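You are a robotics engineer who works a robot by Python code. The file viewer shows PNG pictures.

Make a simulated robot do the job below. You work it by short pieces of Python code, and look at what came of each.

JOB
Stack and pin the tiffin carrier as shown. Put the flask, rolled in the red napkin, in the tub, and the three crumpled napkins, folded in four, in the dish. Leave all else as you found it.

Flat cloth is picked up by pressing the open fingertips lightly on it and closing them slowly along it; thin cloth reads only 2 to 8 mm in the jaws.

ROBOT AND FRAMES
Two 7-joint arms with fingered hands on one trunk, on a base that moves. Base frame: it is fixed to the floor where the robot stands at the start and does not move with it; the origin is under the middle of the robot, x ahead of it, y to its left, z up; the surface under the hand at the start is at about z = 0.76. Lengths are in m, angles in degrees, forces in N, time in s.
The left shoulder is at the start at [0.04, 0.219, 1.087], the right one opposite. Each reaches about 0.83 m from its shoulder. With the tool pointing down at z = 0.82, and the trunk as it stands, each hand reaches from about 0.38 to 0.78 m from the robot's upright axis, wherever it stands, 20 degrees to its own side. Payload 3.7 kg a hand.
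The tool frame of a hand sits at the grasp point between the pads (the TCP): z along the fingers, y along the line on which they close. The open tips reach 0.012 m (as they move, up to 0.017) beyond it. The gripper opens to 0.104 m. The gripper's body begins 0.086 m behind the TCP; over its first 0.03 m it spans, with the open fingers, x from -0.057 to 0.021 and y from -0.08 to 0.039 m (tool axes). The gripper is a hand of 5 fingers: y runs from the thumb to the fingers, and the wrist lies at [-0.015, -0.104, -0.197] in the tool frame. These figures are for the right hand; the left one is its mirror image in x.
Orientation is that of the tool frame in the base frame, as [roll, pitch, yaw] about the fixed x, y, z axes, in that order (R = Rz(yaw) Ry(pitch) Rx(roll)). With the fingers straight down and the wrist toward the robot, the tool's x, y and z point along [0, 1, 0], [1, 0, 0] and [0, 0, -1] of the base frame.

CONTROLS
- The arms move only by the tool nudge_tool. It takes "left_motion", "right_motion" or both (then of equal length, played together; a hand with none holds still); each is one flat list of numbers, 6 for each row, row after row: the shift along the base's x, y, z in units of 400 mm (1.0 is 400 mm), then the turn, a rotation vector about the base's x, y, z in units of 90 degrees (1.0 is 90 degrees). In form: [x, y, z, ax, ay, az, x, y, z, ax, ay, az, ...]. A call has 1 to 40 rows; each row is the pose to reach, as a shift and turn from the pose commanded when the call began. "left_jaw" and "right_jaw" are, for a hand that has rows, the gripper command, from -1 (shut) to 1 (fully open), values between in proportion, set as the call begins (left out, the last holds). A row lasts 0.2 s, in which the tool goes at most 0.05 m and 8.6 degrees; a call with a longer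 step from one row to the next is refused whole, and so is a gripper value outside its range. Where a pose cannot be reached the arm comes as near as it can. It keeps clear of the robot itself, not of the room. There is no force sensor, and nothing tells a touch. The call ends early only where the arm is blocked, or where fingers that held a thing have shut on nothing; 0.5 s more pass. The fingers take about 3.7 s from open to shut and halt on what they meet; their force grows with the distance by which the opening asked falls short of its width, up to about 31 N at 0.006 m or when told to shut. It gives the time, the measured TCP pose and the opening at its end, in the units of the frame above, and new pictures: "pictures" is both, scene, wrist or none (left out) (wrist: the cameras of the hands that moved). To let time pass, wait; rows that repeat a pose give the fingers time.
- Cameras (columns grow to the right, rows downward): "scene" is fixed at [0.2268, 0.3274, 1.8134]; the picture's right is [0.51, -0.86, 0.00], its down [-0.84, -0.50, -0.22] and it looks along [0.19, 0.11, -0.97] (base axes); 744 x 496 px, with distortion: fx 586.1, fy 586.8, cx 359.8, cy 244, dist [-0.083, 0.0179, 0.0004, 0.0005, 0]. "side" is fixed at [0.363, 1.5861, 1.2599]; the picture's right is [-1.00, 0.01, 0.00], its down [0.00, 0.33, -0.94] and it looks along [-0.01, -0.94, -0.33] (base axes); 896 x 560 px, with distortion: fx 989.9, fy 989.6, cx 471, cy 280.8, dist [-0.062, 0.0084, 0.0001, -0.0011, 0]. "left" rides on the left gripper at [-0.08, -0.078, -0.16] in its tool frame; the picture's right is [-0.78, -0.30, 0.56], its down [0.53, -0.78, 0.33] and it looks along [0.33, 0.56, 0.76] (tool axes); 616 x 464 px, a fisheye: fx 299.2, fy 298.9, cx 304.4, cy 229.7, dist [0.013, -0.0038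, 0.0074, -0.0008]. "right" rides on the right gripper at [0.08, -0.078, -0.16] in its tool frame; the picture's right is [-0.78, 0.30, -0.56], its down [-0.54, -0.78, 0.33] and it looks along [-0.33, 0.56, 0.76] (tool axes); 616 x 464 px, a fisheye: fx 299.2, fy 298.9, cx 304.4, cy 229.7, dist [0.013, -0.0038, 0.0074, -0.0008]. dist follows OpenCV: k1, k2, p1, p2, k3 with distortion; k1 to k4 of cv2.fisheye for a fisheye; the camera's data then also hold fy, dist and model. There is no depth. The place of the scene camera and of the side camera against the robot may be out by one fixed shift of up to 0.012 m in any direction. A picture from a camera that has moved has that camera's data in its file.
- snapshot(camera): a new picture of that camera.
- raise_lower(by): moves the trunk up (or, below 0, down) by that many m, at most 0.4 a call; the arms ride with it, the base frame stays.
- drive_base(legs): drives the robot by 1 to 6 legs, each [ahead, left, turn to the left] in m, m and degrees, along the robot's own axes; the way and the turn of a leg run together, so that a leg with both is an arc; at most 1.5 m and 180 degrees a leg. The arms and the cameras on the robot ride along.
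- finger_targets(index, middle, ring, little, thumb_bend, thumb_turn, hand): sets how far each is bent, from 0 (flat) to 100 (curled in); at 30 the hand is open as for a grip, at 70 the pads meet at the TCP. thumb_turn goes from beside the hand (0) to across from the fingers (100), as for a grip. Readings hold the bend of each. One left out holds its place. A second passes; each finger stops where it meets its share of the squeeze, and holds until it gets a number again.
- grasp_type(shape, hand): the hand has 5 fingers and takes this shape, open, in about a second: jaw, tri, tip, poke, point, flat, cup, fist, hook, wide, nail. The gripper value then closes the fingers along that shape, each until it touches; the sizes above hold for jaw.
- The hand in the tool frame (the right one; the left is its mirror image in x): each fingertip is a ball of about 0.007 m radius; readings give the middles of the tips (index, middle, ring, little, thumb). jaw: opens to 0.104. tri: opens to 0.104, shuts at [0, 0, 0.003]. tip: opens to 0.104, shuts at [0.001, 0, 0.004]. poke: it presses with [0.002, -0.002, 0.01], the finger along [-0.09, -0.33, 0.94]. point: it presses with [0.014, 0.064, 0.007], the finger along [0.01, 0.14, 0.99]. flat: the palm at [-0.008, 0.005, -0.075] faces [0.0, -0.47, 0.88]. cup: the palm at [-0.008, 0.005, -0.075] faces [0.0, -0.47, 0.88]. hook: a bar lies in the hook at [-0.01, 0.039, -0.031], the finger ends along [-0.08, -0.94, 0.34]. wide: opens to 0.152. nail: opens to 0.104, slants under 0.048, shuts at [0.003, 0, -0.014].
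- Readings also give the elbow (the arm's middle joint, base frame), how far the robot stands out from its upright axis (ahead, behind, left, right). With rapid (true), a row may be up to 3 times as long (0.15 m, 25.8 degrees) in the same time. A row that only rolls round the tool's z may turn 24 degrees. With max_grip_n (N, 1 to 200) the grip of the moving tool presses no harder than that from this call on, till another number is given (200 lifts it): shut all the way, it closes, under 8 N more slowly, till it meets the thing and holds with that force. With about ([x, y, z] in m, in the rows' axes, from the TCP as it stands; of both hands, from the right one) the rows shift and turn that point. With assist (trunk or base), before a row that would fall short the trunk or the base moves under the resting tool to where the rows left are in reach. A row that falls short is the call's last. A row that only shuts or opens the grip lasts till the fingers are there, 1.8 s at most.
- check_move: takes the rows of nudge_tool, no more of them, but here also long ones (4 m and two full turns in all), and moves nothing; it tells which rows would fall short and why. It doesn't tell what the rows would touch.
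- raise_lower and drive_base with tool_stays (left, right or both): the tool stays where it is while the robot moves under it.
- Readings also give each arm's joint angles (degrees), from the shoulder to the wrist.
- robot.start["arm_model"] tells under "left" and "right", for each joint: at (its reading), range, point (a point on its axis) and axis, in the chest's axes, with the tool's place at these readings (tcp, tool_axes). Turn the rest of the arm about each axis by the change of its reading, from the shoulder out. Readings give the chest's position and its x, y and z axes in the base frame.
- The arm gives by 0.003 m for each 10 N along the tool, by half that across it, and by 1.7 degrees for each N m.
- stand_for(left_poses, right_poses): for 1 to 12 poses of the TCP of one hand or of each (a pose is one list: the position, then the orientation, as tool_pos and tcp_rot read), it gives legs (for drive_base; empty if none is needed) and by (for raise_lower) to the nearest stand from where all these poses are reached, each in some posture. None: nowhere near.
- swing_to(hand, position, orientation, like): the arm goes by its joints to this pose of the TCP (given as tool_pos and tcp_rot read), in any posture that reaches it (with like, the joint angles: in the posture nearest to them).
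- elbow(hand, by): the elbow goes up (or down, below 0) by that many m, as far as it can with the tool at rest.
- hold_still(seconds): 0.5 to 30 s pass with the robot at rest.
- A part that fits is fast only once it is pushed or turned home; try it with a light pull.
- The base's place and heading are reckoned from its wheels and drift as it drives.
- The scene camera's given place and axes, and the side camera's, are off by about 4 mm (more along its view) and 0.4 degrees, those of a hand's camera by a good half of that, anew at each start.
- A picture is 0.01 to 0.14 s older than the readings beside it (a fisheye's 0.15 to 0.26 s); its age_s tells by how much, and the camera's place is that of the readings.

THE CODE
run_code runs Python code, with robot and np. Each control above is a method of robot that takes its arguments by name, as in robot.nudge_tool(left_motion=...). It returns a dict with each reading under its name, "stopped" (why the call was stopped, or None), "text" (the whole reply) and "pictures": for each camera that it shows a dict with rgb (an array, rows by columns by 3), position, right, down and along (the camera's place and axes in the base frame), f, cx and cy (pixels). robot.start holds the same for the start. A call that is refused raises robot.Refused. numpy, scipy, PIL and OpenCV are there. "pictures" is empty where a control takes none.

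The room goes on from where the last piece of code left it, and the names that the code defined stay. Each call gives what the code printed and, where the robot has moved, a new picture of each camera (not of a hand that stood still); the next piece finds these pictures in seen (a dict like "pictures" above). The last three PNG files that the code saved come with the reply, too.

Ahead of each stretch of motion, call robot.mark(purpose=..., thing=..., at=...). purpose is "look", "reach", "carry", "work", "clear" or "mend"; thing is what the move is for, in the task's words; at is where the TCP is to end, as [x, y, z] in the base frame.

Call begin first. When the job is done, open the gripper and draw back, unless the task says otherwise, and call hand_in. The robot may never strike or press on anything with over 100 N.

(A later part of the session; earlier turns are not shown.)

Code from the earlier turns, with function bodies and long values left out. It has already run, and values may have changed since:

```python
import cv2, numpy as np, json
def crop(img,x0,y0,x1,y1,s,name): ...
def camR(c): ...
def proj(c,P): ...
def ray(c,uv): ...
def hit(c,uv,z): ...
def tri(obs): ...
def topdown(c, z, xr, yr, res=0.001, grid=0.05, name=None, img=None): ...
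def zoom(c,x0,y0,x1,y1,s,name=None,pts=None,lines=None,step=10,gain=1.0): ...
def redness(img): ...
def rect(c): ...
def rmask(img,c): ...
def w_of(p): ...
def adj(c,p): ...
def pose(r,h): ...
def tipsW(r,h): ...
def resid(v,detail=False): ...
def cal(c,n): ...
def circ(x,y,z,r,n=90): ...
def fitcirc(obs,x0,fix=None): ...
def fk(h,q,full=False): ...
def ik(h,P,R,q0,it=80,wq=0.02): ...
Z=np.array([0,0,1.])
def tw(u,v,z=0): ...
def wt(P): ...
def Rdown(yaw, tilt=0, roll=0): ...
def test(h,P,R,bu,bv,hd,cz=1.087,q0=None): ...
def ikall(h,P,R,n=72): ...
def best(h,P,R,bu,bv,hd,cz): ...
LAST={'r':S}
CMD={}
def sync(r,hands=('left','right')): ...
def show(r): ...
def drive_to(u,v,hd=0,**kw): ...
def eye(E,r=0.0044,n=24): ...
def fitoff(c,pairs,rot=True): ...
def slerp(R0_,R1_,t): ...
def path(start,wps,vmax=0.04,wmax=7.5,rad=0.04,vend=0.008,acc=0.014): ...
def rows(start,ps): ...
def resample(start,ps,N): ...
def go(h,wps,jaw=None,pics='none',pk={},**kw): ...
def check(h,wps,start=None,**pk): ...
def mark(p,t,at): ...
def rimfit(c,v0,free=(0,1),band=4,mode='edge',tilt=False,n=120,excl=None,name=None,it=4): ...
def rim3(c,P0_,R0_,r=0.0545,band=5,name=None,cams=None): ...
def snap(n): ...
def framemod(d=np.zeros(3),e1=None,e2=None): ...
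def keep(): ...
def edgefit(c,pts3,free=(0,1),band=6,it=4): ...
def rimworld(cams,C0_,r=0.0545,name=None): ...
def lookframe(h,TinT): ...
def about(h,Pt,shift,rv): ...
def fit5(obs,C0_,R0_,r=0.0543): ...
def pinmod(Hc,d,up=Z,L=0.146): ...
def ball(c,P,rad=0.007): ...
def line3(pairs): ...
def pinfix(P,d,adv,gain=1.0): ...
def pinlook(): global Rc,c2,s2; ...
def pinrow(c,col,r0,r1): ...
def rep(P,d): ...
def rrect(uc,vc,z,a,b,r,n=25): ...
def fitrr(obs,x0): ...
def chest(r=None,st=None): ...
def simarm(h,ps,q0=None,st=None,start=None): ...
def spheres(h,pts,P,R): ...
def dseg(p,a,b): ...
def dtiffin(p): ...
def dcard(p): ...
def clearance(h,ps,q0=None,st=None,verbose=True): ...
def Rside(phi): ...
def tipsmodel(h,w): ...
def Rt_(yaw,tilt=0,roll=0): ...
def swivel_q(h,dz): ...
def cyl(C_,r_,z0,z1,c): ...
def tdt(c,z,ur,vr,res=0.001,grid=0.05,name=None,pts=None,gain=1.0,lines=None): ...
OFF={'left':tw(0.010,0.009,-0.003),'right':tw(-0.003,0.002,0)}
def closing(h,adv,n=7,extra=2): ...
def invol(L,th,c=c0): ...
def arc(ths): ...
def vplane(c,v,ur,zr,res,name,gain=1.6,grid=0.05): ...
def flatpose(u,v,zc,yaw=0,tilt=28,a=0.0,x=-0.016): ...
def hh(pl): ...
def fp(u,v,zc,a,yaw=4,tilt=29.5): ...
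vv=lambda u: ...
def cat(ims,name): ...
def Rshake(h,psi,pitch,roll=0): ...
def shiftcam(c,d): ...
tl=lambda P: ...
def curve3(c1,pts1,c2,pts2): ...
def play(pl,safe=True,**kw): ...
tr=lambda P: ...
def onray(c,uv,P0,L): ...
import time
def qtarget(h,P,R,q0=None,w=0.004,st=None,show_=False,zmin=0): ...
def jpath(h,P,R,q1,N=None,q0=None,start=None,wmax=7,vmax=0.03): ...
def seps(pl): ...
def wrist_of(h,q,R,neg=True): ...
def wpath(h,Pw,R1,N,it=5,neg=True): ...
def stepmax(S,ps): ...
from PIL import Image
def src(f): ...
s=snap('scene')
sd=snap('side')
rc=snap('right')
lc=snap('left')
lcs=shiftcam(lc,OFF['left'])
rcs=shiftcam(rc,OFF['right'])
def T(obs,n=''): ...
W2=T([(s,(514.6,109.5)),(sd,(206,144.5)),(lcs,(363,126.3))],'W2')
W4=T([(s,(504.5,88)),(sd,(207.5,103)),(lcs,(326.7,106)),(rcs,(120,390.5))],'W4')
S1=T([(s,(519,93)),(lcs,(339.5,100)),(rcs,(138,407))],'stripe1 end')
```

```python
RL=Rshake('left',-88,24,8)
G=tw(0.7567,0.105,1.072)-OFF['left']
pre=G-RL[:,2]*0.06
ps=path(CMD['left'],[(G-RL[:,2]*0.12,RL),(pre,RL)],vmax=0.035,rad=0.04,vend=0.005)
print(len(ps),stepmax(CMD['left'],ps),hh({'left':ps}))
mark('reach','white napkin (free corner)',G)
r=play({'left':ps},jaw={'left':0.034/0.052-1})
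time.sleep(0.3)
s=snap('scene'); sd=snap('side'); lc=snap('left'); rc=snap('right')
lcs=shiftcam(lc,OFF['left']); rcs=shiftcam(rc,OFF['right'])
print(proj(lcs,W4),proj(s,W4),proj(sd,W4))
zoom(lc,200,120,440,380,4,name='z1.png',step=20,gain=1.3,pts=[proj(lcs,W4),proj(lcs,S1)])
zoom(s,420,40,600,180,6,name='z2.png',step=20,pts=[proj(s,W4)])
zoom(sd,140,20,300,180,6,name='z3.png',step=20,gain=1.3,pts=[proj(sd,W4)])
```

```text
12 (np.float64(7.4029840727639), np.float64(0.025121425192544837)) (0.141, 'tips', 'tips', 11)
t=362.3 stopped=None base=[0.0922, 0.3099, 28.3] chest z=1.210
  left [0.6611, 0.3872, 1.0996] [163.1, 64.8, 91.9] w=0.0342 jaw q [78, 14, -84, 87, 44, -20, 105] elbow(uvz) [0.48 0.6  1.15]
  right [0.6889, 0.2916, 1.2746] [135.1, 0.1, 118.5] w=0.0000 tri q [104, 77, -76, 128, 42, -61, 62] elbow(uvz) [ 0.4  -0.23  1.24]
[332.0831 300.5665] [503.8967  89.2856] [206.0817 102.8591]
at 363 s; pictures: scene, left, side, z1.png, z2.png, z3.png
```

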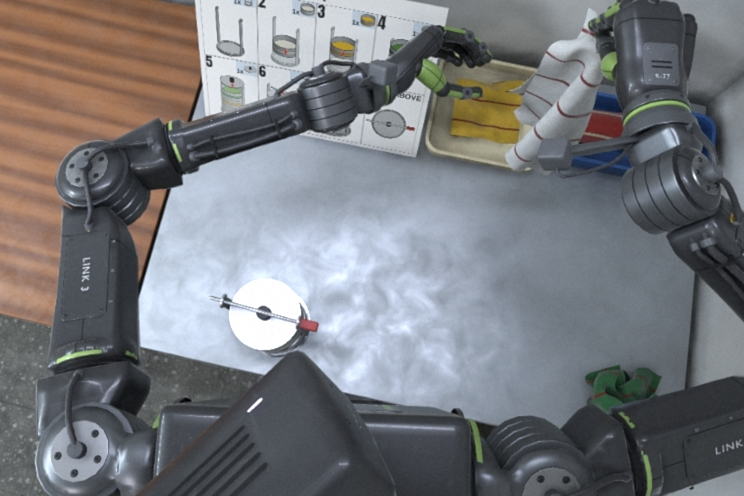

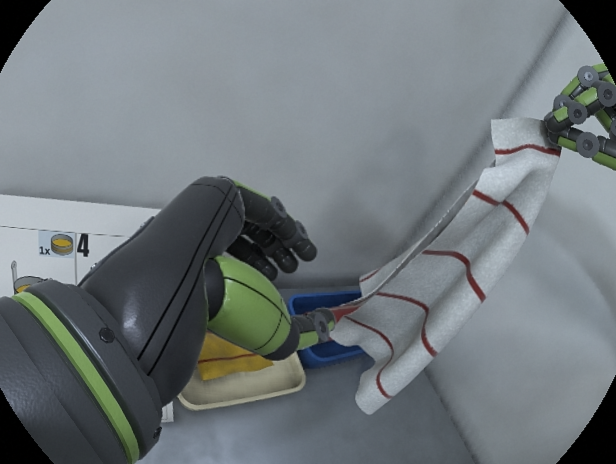

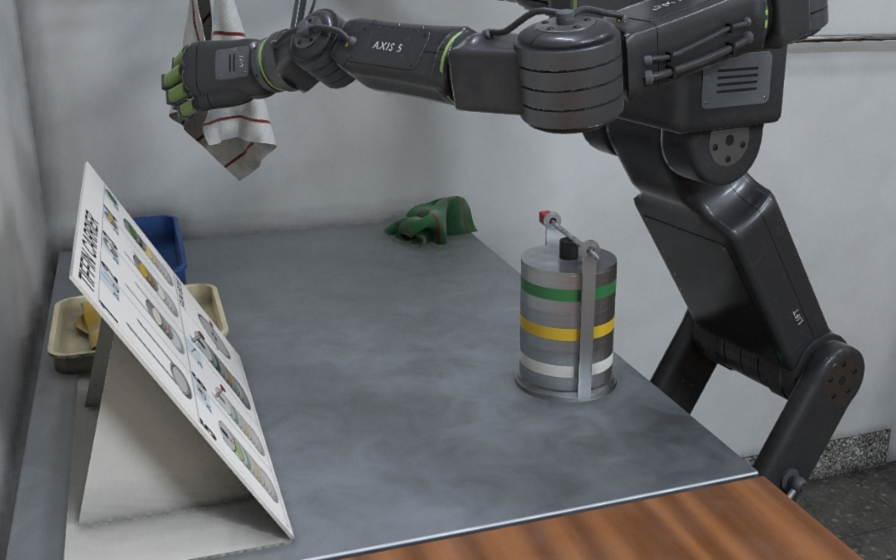

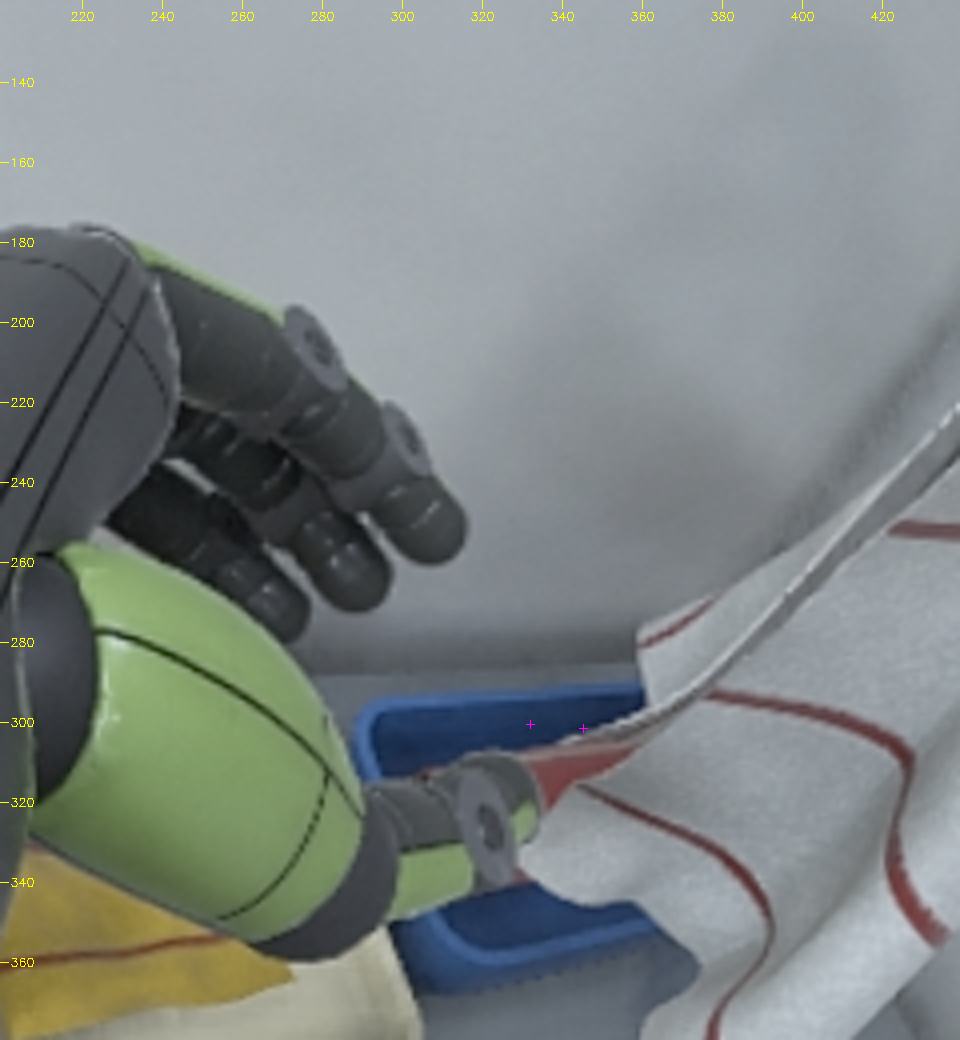

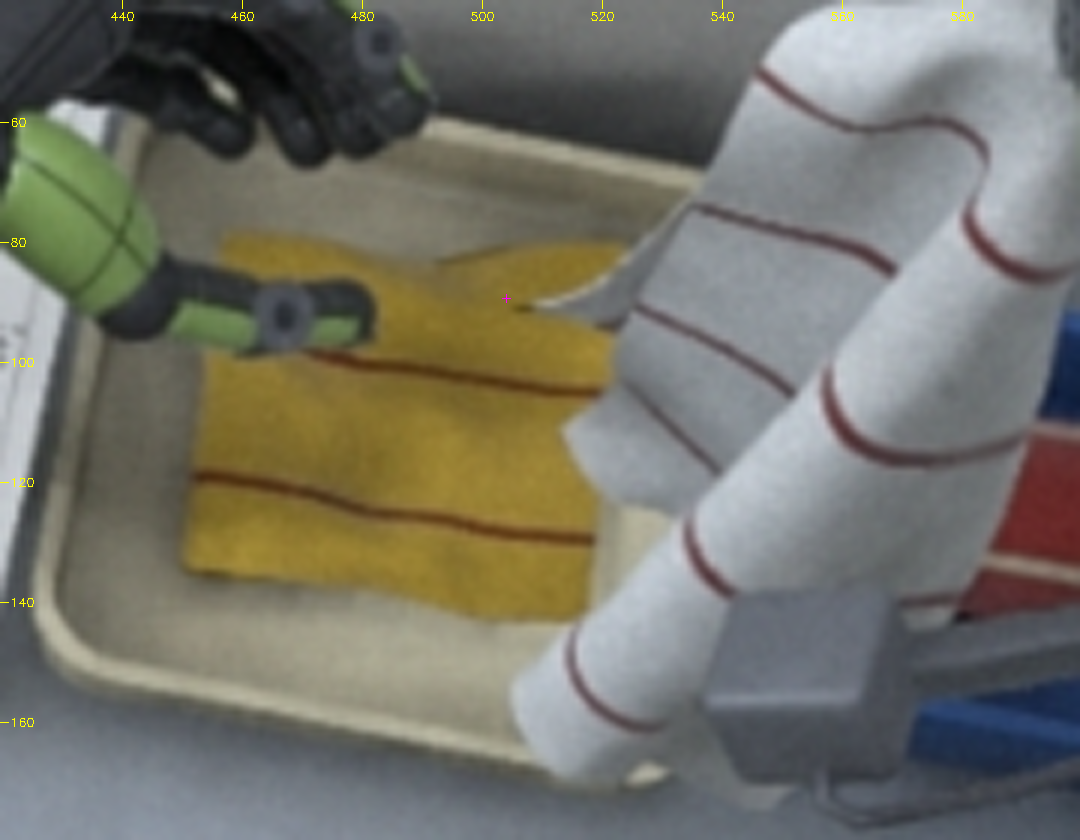

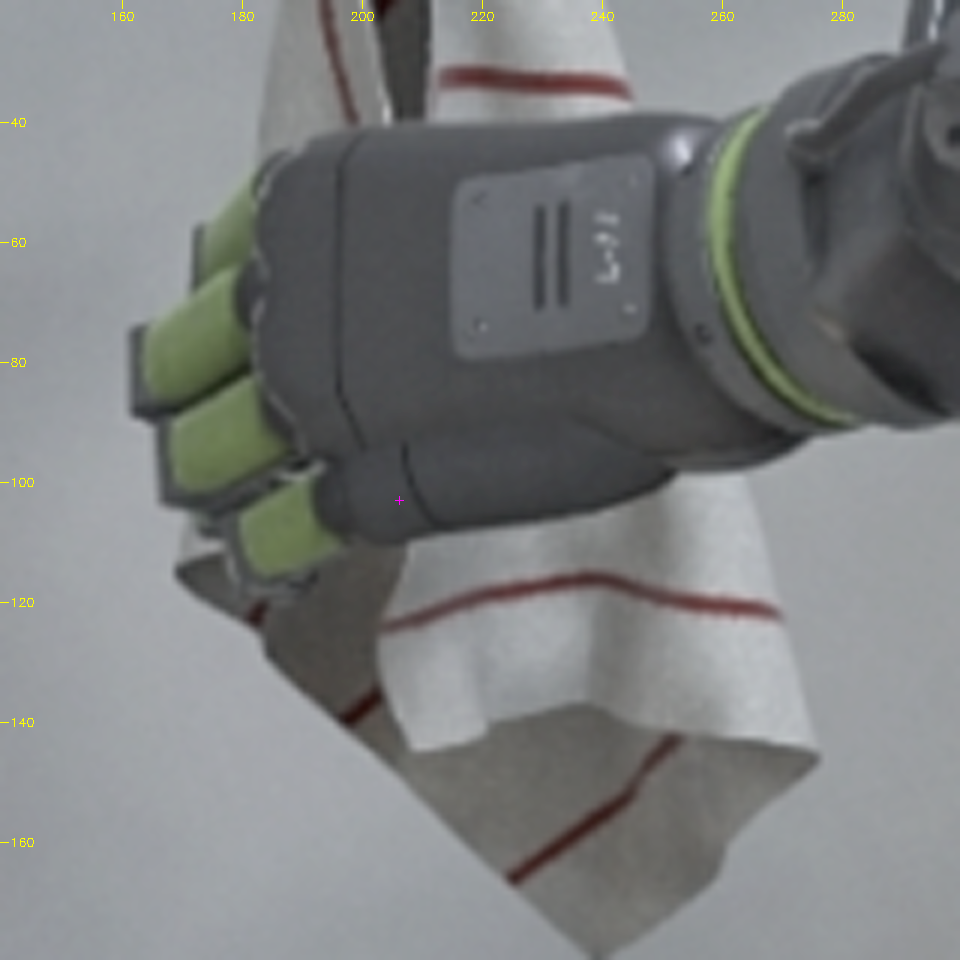

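```python
r=LAST['r']
tp=np.array(tipsW(r,'left'))+OFF['left']
a=zoom(s,460,45,540,115,12,step=10,pts=[proj(s,p) for p in tp])
b=zoom(lc,300,270,390,340,12,step=10,gain=1.3,pts=[proj(lcs,p) for p in tp])
Image.fromarray(a).save('z1.png'); Image.fromarray(b).save('z2.png')
zoom(rc,40,330,200,450,6,name='z3.png',step=20,gain=1.3,pts=[proj(rcs,p) for p in tp]+[proj(rcs,W4)])
```

```text
at 363 s; pictures: z1.png, z2.png, z3.png
```

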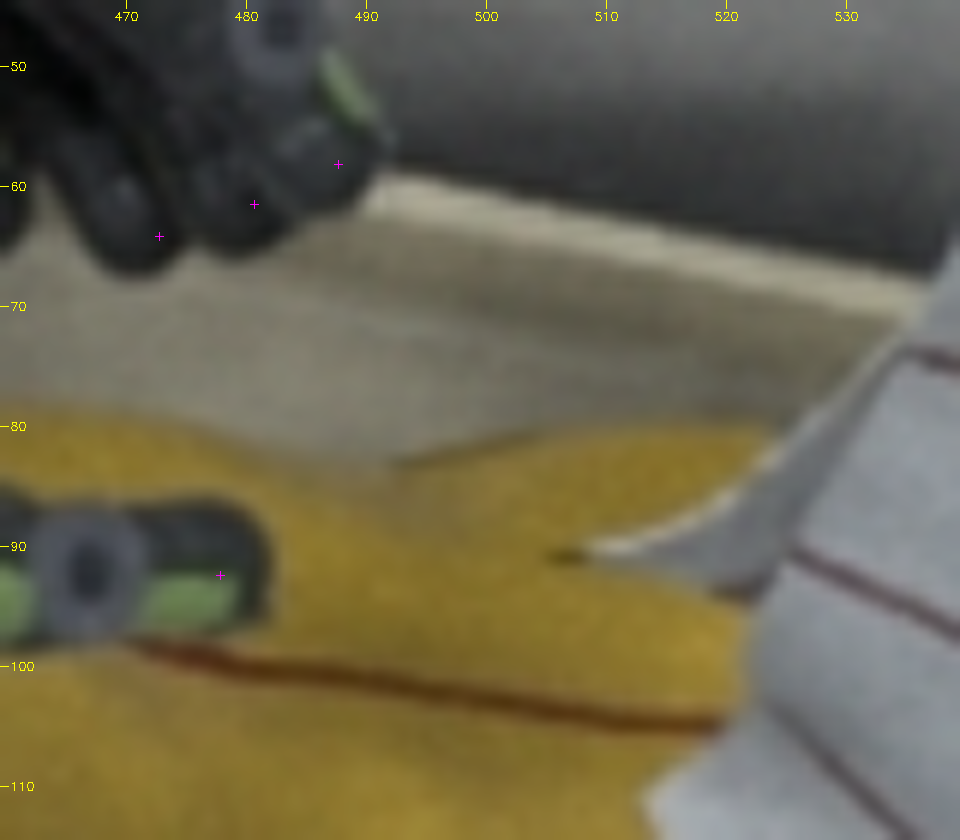

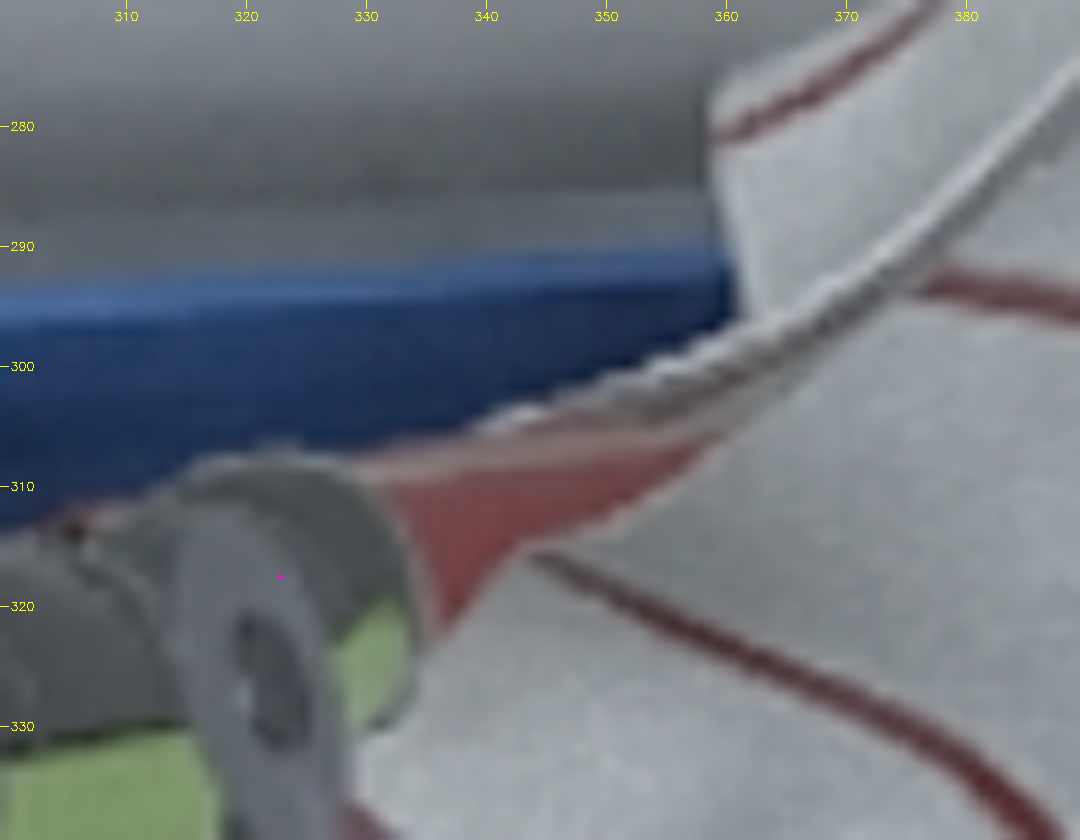

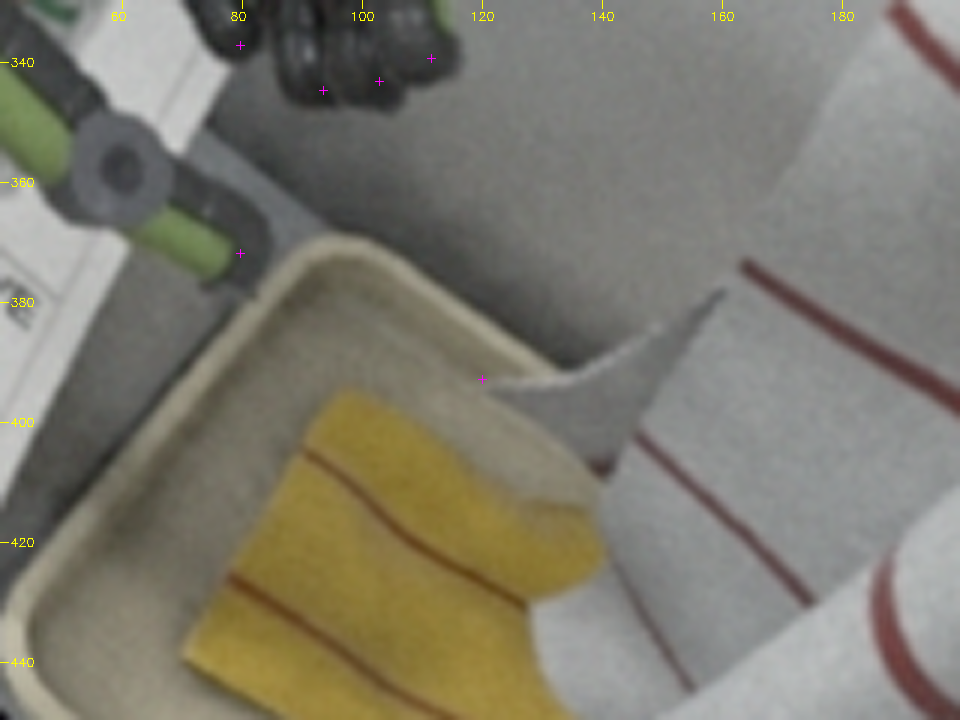

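```python
Wa=T([(s,(505.8,91)),(lcs,(338,305.5))],'scene+left')
Wb=T([(rcs,(120,394)),(lcs,(338,305.5))],'right+left')
Wc=T([(s,(505.8,91)),(lcs,(338,305.5)),(rcs,(120,394))],'all')
P,R=pose(r,'left')
for W in (Wa,Wb,Wc,W4): print(R.T@(W-P-OFF['left']))
print(R.T@(S1-P-OFF['left']))
```

```text
scene+left [0.7535 0.1159 1.067 ] [[-0.2, 0.9], [-0.2, -1.7]]
right+left [0.7522 0.1179 1.0693] [[-0.8, 1.0], [0.1, -1.7]]
all [0.7529 0.1172 1.0689] [[-0.8, 0.5], [0.2, -2.3], [0.1, 1.1]]
[ 0.0078 -0.0047  0.0516]
[ 0.0064 -0.0057  0.0488]
[ 0.0064 -0.005   0.0496]
[ 0.0106 -0.0005  0.0498]
[0.0106 0.0025 0.076 ]
at 363 s; pictures: none, as the robot has not moved
```

```python
P,R=CMD['left']
G=P+R@np.array([-0.002,-0.004,0.062])
r=go('left',[(G,R)],pk=dict(vmax=0.02,vend=0.005),quiet=True)
r=play({'left':[(G,R)]},jaw={'left':-1},max_grip_n=20)
time.sleep(0.3)
s=snap('scene'); sd=snap('side'); lc=snap('left'); rc=snap('right')
zoom(lc,230,200,410,360,6,name='z1.png',step=20,gain=1.3)
zoom(s,460,40,580,140,9,name='z2.png',step=20)
zoom(rc,60,330,220,450,6,name='z3.png',step=20,gain=1.3)
```

```text
t=366.1 stopped=None base=[0.0923, 0.3099, 28.3] chest z=1.209
  left [0.6774, 0.3316, 1.0752] [163.1, 64.9, 92.0] w=0.0000 jaw q [73, 5, -82, 80, 35, -22, 108] elbow(uvz) [0.49 0.54 1.12]
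  right [0.6892, 0.2911, 1.2744] [135.1, 0.1, 118.5] w=0.0000 tri q [104, 77, -75, 128, 42, -61, 62] elbow(uvz) [ 0.41 -0.23  1.24]
at 367 s; pictures: scene, left, side, z1.png, z2.png, z3.png
```

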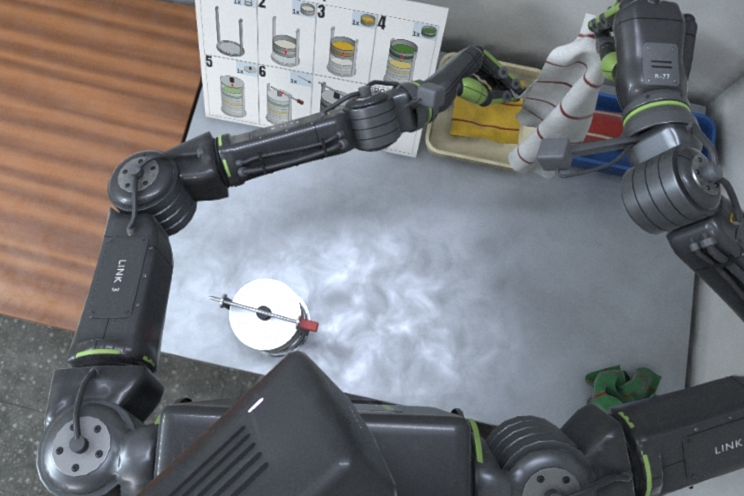

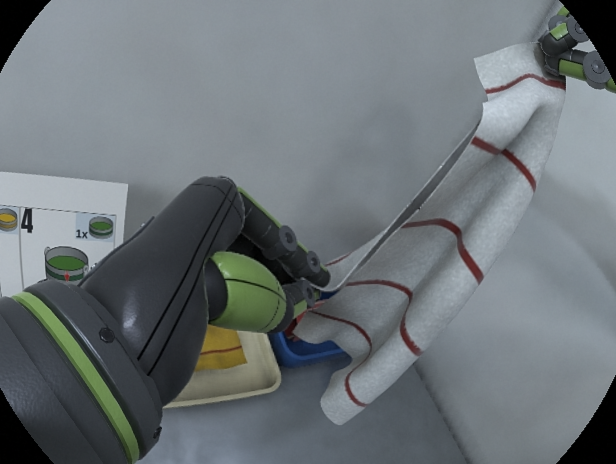

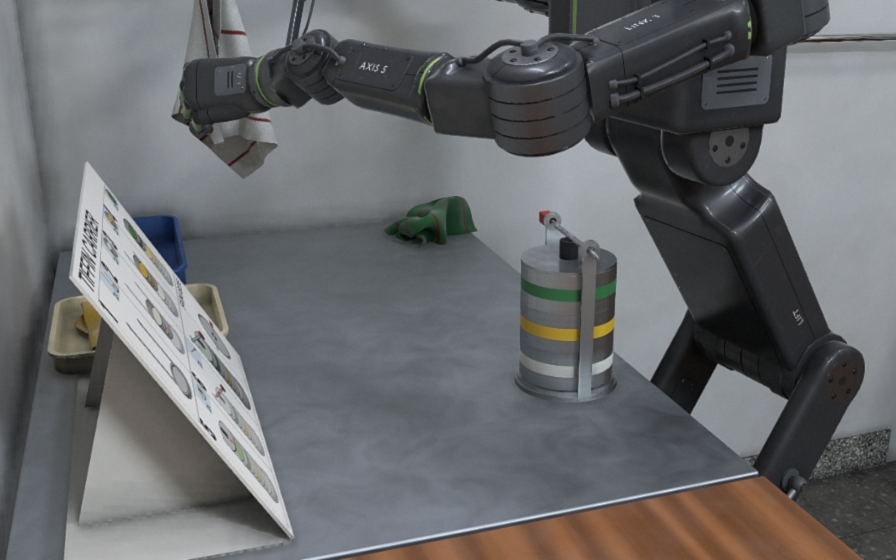

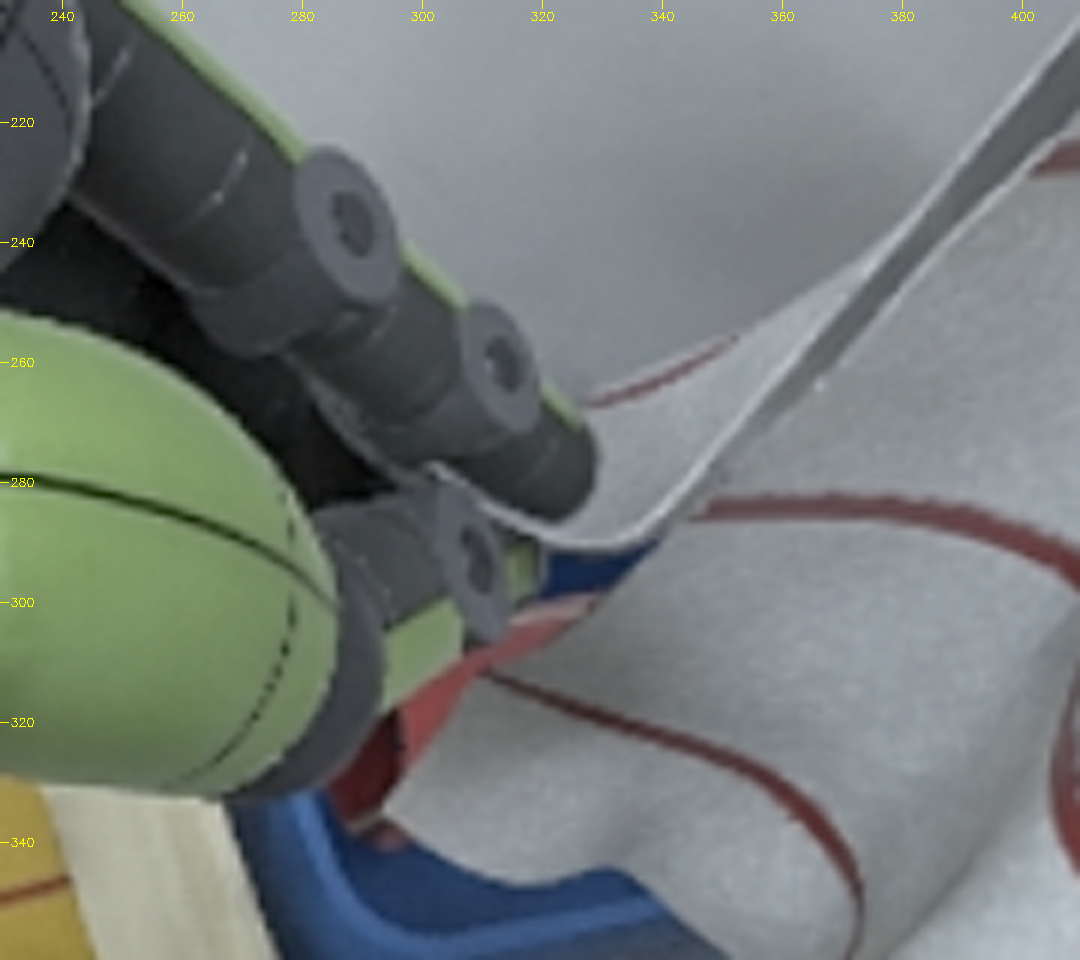

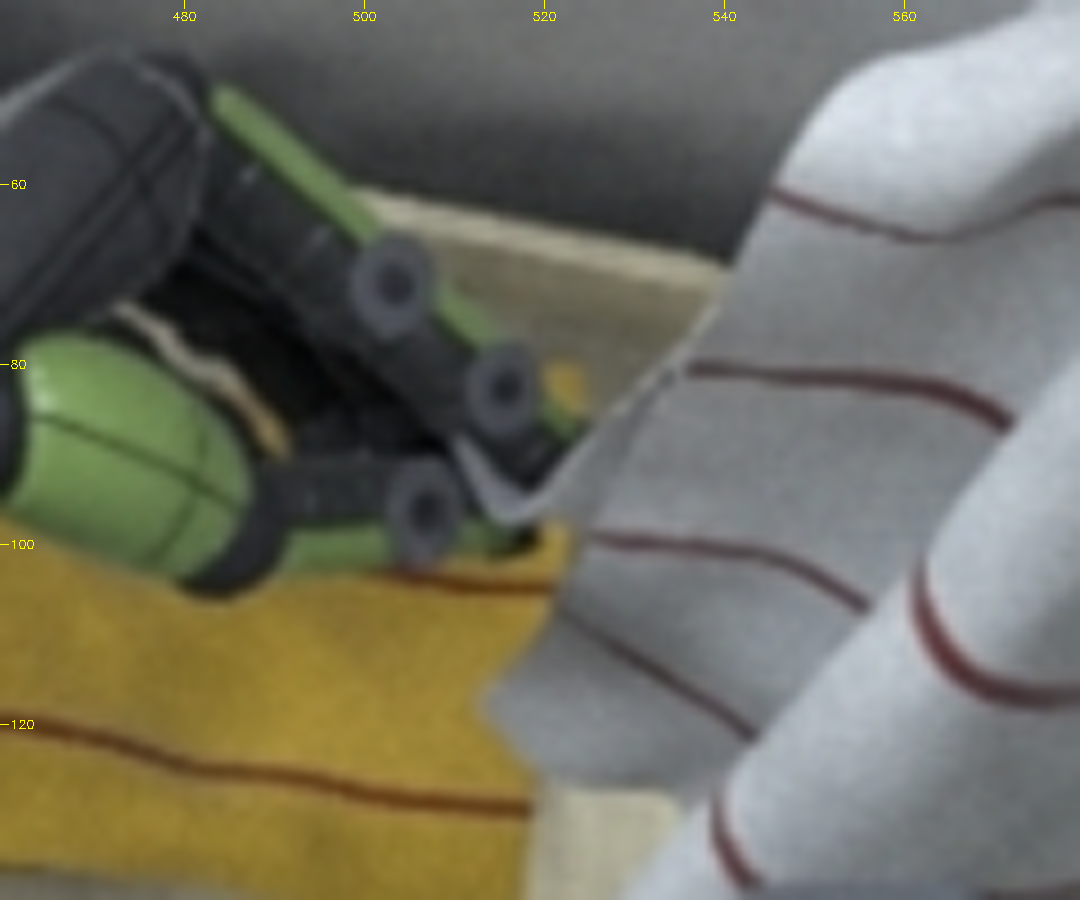

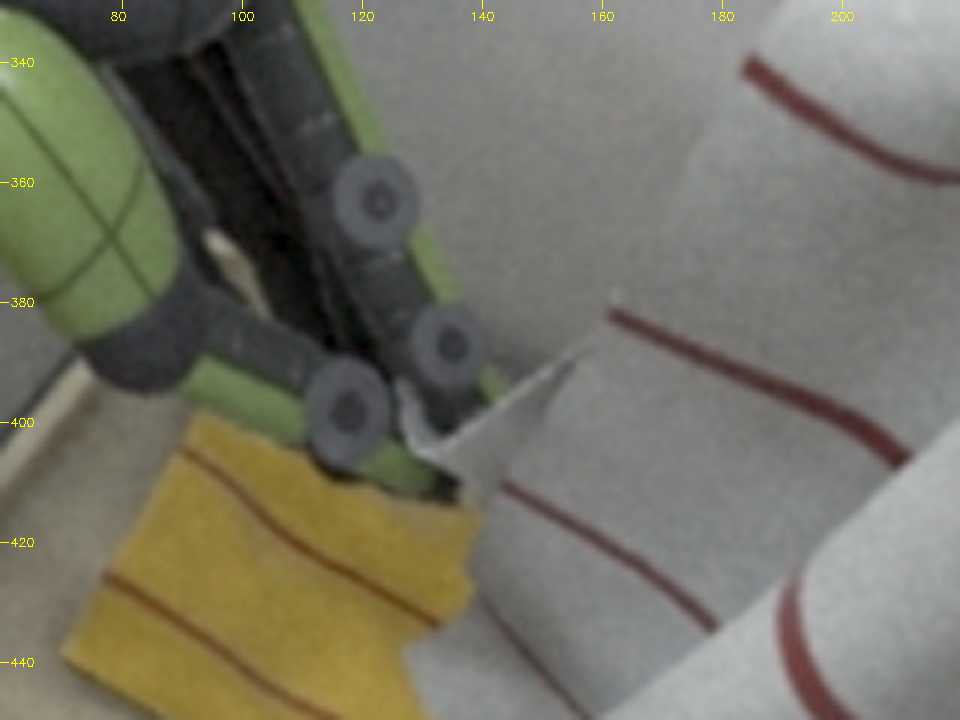

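```python
pl={'left':path(CMD['left'],[(tw(0.715,0.15,1.12),slerp(CMD['left'][1],Rt_(-55,40),0.5)),(tw(0.66,0.155,1.19),Rt_(-55,40))],vmax=0.025,vend=0.004),
    'right':path(CMD['right'],[(tw(0.71,-0.005,1.21),Rt_(16,32)),(tw(0.675,-0.015,1.09),Rt_(22,15))],vmax=0.025,vend=0.004)}
print({h:len(p) for h,p in pl.items()},seps(pl),hh(pl))
for h in pl: clearance(h,pl[h])
```

```text
{'left': 10, 'right': 10} [0.193 0.182 0.176 0.173 0.169 0.165 0.165 0.173 0.187 0.197] (0.102, 'tips', 'tips', 5)
left clear {'tiffin': (0.152, 'elbow', 0), 'wall': (0.5, 'knuckle', 0), 'card': (0.132, 'knuckle', 0), 'table': (0.308, 'knuckle', 0)} ikerr 0.000 end q [110, 18, -100, 107, 30, -21, 81] elbow [0.46 0.61 1.31]
right clear {'tiffin': (0.394, 'upper', 0), 'wall': (0.017, 'elbow', 9), 'card': (0.328, 'knuckle', 9), 'table': (0.381, 'elbow', 8)} ikerr 0.000 end q [95, 96, -85, 128, 75, -50, 27] elbow [ 0.31 -0.27  1.21]
at 367 s; pictures: none, as the robot has not moved
```

```python
mark('work','white napkin (open it out by its corners)',pl['left'][-1][0])
r=play(pl)
time.sleep(1.0)
s=snap('scene'); sd=snap('side'); lc=snap('left'); rc=snap('right')
zoom(s,400,60,640,260,5,name='z1.png',step=20)
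zoom(sd,170,0,410,240,4,name='z2.png',step=20,gain=1.3)
```

```text
t=370.1 stopped=None base=[0.0923, 0.3099, 28.3] chest z=1.210
  left [0.5781, 0.3535, 1.1873] [140.1, 0.0, 53.2] w=0.0000 jaw q [110, 18, -100, 107, 31, -21, 80] elbow(uvz) [0.46 0.61 1.31]
  right [0.6449, 0.2001, 1.0914] [164.8, -0.1, 130.3] w=0.0000 tri q [92, 96, -81, 128, 75, -50, 27] elbow(uvz) [ 0.31 -0.26  1.21]
at 372 s; pictures: scene, right, left, side, z1.png, z2.png
```

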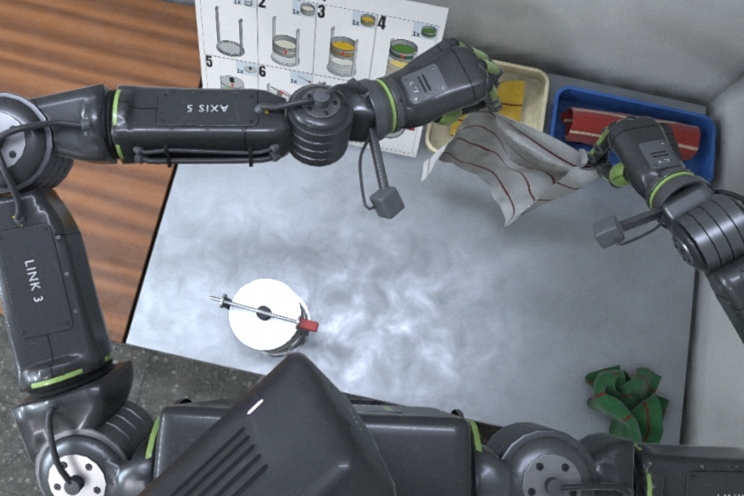

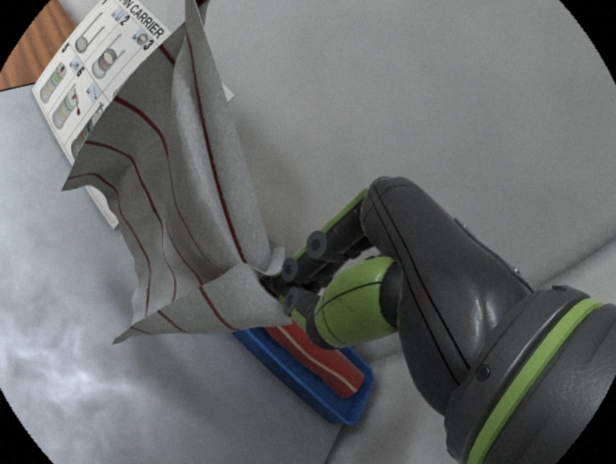

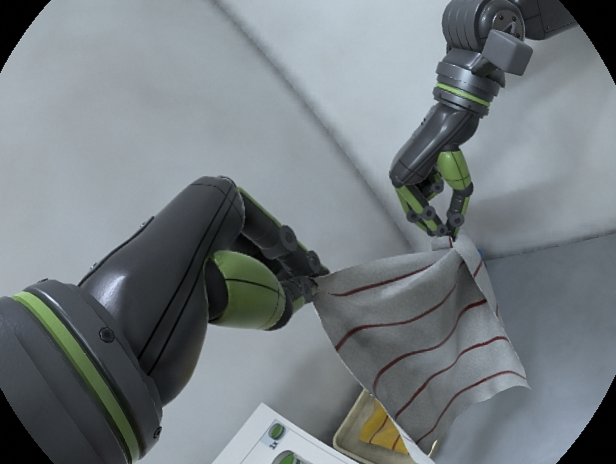

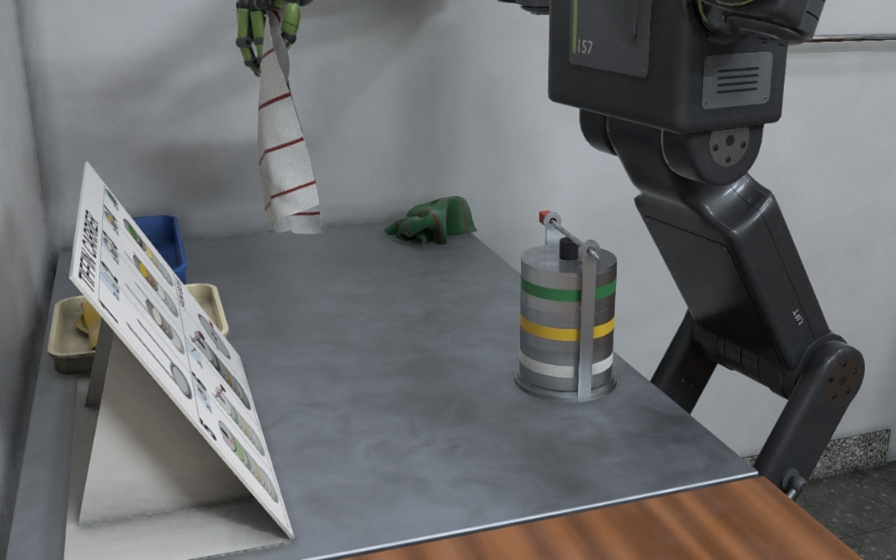

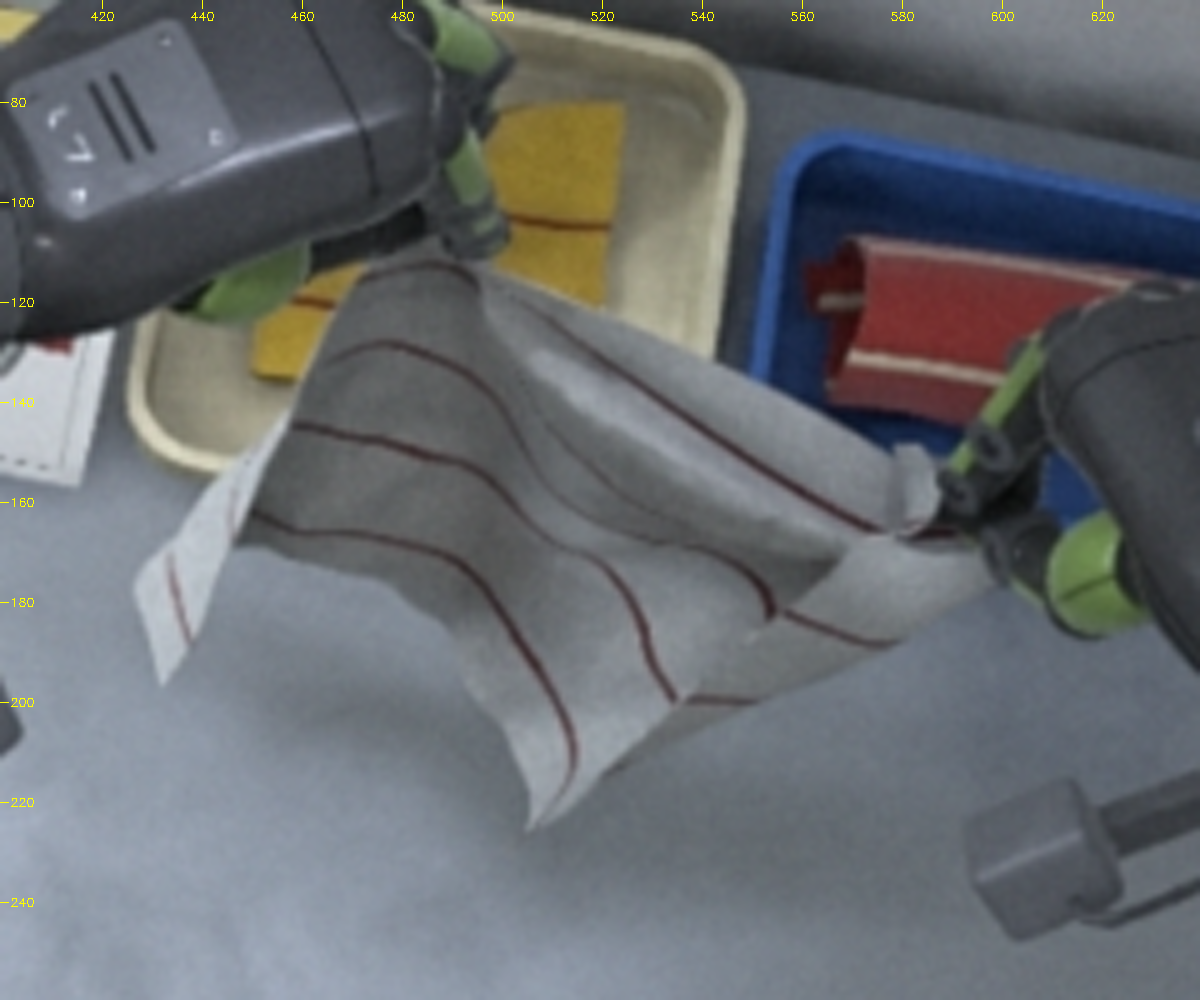

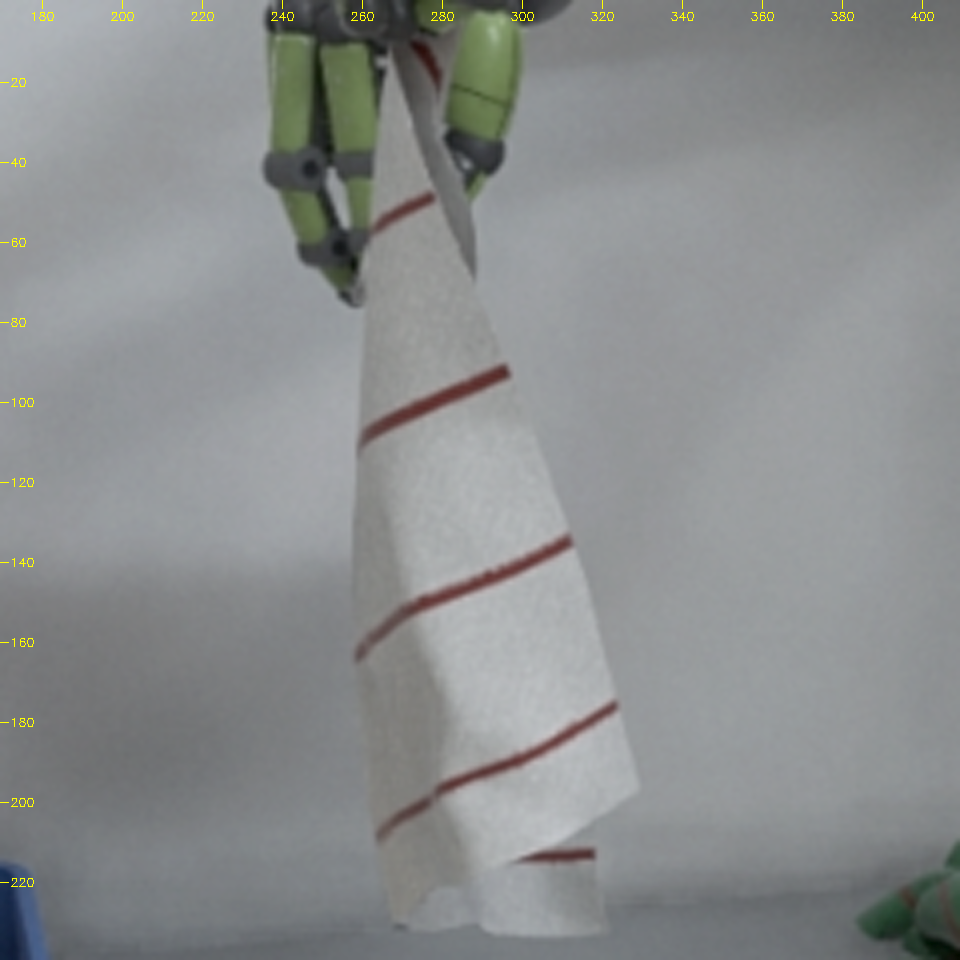

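```python
print(robot.start['arm_model']['right']['range'])
for z in (0.95,1.03):
  for psi in (40,60,80):
    for pitch in (18,35):
        R=Rshake('right',psi,pitch,0); G=tw(0.65,0.10,z)
        ps=path(CMD['right'],[(G-R[:,2]*0.10,R),(G,R)])
        res,sim=clearance('right',ps,verbose=False)
        Q=np.array([x[0] for x in sim]); 
        print(z,psi,pitch,len(ps),'wall',res['wall'][0],'err %.3f'%max(x[1] for x in sim),np.round(Q[-1]).astype(int),'maxstep',np.abs(np.diff(Q,axis=0)).max().round(0))
```

```text
[[-66.0, 170.0], [-23.0, 147.0], [-147.0, 147.0], [2.0, 144.0], [-164.0, 164.0], [-115.0, 115.0], [-172.0, 172.0]]
0.95 40 18 17 wall 0.014 err 0.082 [ 109   86 -146  143  -12  -56  171] maxstep 37.0
0.95 40 35 16 wall 0.014 err 0.054 [ 53  67 -94 141 -12 -85 168] maxstep 54.0
0.95 60 18 16 wall 0.014 err 0.055 [ 109   89 -146  137  -18  -36  171] maxstep 71.0
0.95 60 35 14 wall 0.014 err 0.002 [  87   78 -129  137  -18  -52  171] maxstep 20.0
0.95 80 18 15 wall 0.014 err 0.034 [  97   79 -146  119   97   32   53] maxstep 75.0
0.95 80 35 13 wall 0.014 err 0.000 [ 104   84 -142  126  -27  -19  171] maxstep 42.0
1.03 40 18 17 wall 0.014 err 0.060 [ 119   89 -146  143   -8  -52  171] maxstep 46.0
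1.03 40 35 16 wall 0.014 err 0.075 [ 43  67 -62 143   5 -86 151] maxstep 15.0
1.03 60 18 16 wall 0.014 err 0.019 [ 117   93 -146  142  -16  -39  171] maxstep 59.0
1.03 60 35 14 wall 0.014 err 0.020 [  87   87 -109  143    7  -49  151] maxstep 16.0
1.03 80 18 15 wall 0.014 err 0.001 [ 117   93 -146  128  118   10   33] maxstep 34.0
1.03 80 35 13 wall 0.014 err 0.000 [  89   92 -108  133   34  -20  116] maxstep 22.0
at 372 s; pictures: none, as the robot has not moved
```

```python
rng=np.array(robot.start['arm_model']['right']['range'])
for (u,v,z) in ((0.72,0.12,1.02),(0.75,0.10,1.02),(0.72,0.18,1.02),(0.76,0.16,1.02),(0.72,0.12,0.96),(0.76,0.16,0.96)):
  for psi in (50,70,90):
    for pitch in (24,):
        R=Rshake('right',psi,pitch,0); G=tw(u,v,z)
        ps=path(CMD['right'],[(G-R[:,2]*0.10,R),(G,R)])
        res,sim=clearance('right',ps,verbose=False)
        Q=np.array([x[0] for x in sim]); m=np.minimum(Q-rng[:,0],rng[:,1]-Q).min()
        print((u,v,z),psi,pitch,len(ps),'wall',res['wall'][0],'card',res['card'][0],'err %.3f'%max(x[1] for x in sim),np.round(Q[-1]).astype(int),'maxstep',np.abs(np.diff(Q,axis=0)).max().round(0),'margin %.0f'%m)
```

```text
(0.72, 0.12, 1.02) 50 24 16 wall 0.014 card 0.226 err 0.002 [ 70  72 -97 133  -9 -62 171] maxstep 23.0 margin 1
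(0.72, 0.12, 1.02) 70 24 15 wall 0.015 card 0.215 err 0.000 [  81   79 -106  124  -13  -26  171] maxstep 26.0 margin 1
(0.72, 0.12, 1.02) 90 24 14 wall 0.017 card 0.199 err 0.000 [ 73  78 -94 109 163  -7 -11] maxstep 14.0 margin 1
(0.75, 0.1, 1.02) 50 24 16 wall 0.014 card 0.221 err 0.000 [ 73  73 -98 127  -7 -54 171] maxstep 17.0 margin 1
(0.75, 0.1, 1.02) 70 24 15 wall 0.015 card 0.211 err 0.000 [  81   78 -105  117  -12  -19  171] maxstep 25.0 margin 1
(0.75, 0.1, 1.02) 90 24 14 wall 0.017 card 0.197 err 0.000 [ 71  76 -91 101 163 -14 -11] maxstep 12.0 margin 1
(0.72, 0.18, 1.02) 50 24 16 wall 0.016 card 0.191 err 0.013 [ 71  59 -98 132  -7 -73 171] maxstep 14.0 margin 1
(0.72, 0.18, 1.02) 70 24 14 wall 0.017 card 0.176 err 0.000 [  81   69 -106  126  -10  -38  170] maxstep 22.0 margin 2
(0.72, 0.18, 1.02) 90 24 14 wall 0.018 card 0.156 err 0.000 [  90   70 -114  112  135    5   21] maxstep 14.0 margin 18
(0.76, 0.16, 1.02) 50 24 16 wall 0.016 card 0.174 err 0.000 [ 75  61 -99 125  -4 -64 171] maxstep 15.0 margin 1
(0.76, 0.16, 1.02) 70 24 14 wall 0.017 card 0.162 err 0.000 [ 73  69 -94 117  -3 -29 162] maxstep 24.0 margin 10
(0.76, 0.16, 1.02) 90 24 14 wall 0.018 card 0.146 err 0.000 [ 76  68 -96 102 144  -5  10] maxstep 12.0 margin 13
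(0.72, 0.12, 0.96) 50 24 16 wall 0.014 card 0.204 err 0.026 [ 36  67 -70 126 -19 -57 167] maxstep 79.0 margin 1
(0.72, 0.12, 0.96) 70 24 14 wall 0.015 card 0.194 err 0.013 [ 25  72 -54 118 -15 -22 158] maxstep 100.0 margin 1
(0.72, 0.12, 0.96) 90 24 14 wall 0.017 card 0.179 err 0.000 [ 33  72 -57 104 146 -10  -5] maxstep 44.0 margin 1
(0.76, 0.16, 0.96) 50 24 16 wall 0.016 card 0.151 err 0.000 [ 52  58 -83 118 -15 -60 168] maxstep 25.0 margin 1
(0.76, 0.16, 0.96) 70 24 14 wall 0.017 card 0.141 err 0.000 [ 51  65 -79 111 -14 -26 163] maxstep 30.0 margin 1
(0.76, 0.16, 0.96) 90 24 13 wall 0.018 card 0.126 err 0.000 [ 57  65 -81  97 161  -6 -15] maxstep 17.0 margin 1
at 372 s; pictures: none, as the robot has not moved
```

```python
pl={'left':path(CMD['left'],[(tw(0.745,0.17,1.265),Rt_(-55,45))],vmax=0.025,vend=0.004),
    'right':path(CMD['right'],[(tw(0.73,0.06,1.11),Rt_(30,25))],vmax=0.025,vend=0.004)}
print({h:len(p) for h,p in pl.items()},seps(pl),hh(pl))
for h in pl: clearance(h,pl[h])
for h in pl:
    c=robot.check_move(**{h+'_motion':rows(CMD[h],pl[h])}); print(c['text'][:300])
```

```text
{'left': 6, 'right': 5} [0.193 0.19  0.188 0.187 0.189 0.19 ] (0.093, 'tips', 'knuckle', 5)
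left clear {'tiffin': (0.264, 'upper', 0), 'wall': (0.511, 'knuckle', 0), 'card': (0.303, 'knuckle', 0), 'table': (0.43, 'upper', 0)} ikerr 0.000 end q [120, 13, -109, 85, 41, 0, 79] elbow [0.45 0.58 1.36]
right clear {'tiffin': (0.393, 'upper', 4), 'wall': (0.019, 'elbow', 0), 'card': (0.267, 'knuckle', 4), 'table': (0.384, 'elbow', 4)} ikerr 0.000 end q [90, 83, -83, 122, 66, -39, 32] elbow [ 0.38 -0.25  1.21]
every row is in reach
left fingertips at the last pose, as now bent (base frame): [[0.653, 0.387, 1.263], [0.664, 0.405, 1.262], [0.671, 0.418, 1.264], [0.674, 0.435, 1.274], [0.656, 0.397, 1.264]]
every row is in reach
right fingertips at the last pose, as now bent (base frame): [[0.667, 0.293, 1.106], [0.681, 0.28, 1.106], [0.672, 0.247, 1.167], [0.679, 0.236, 1.17], [0.668, 0.284, 1.106]]
at 373 s; pictures: scene, side
```

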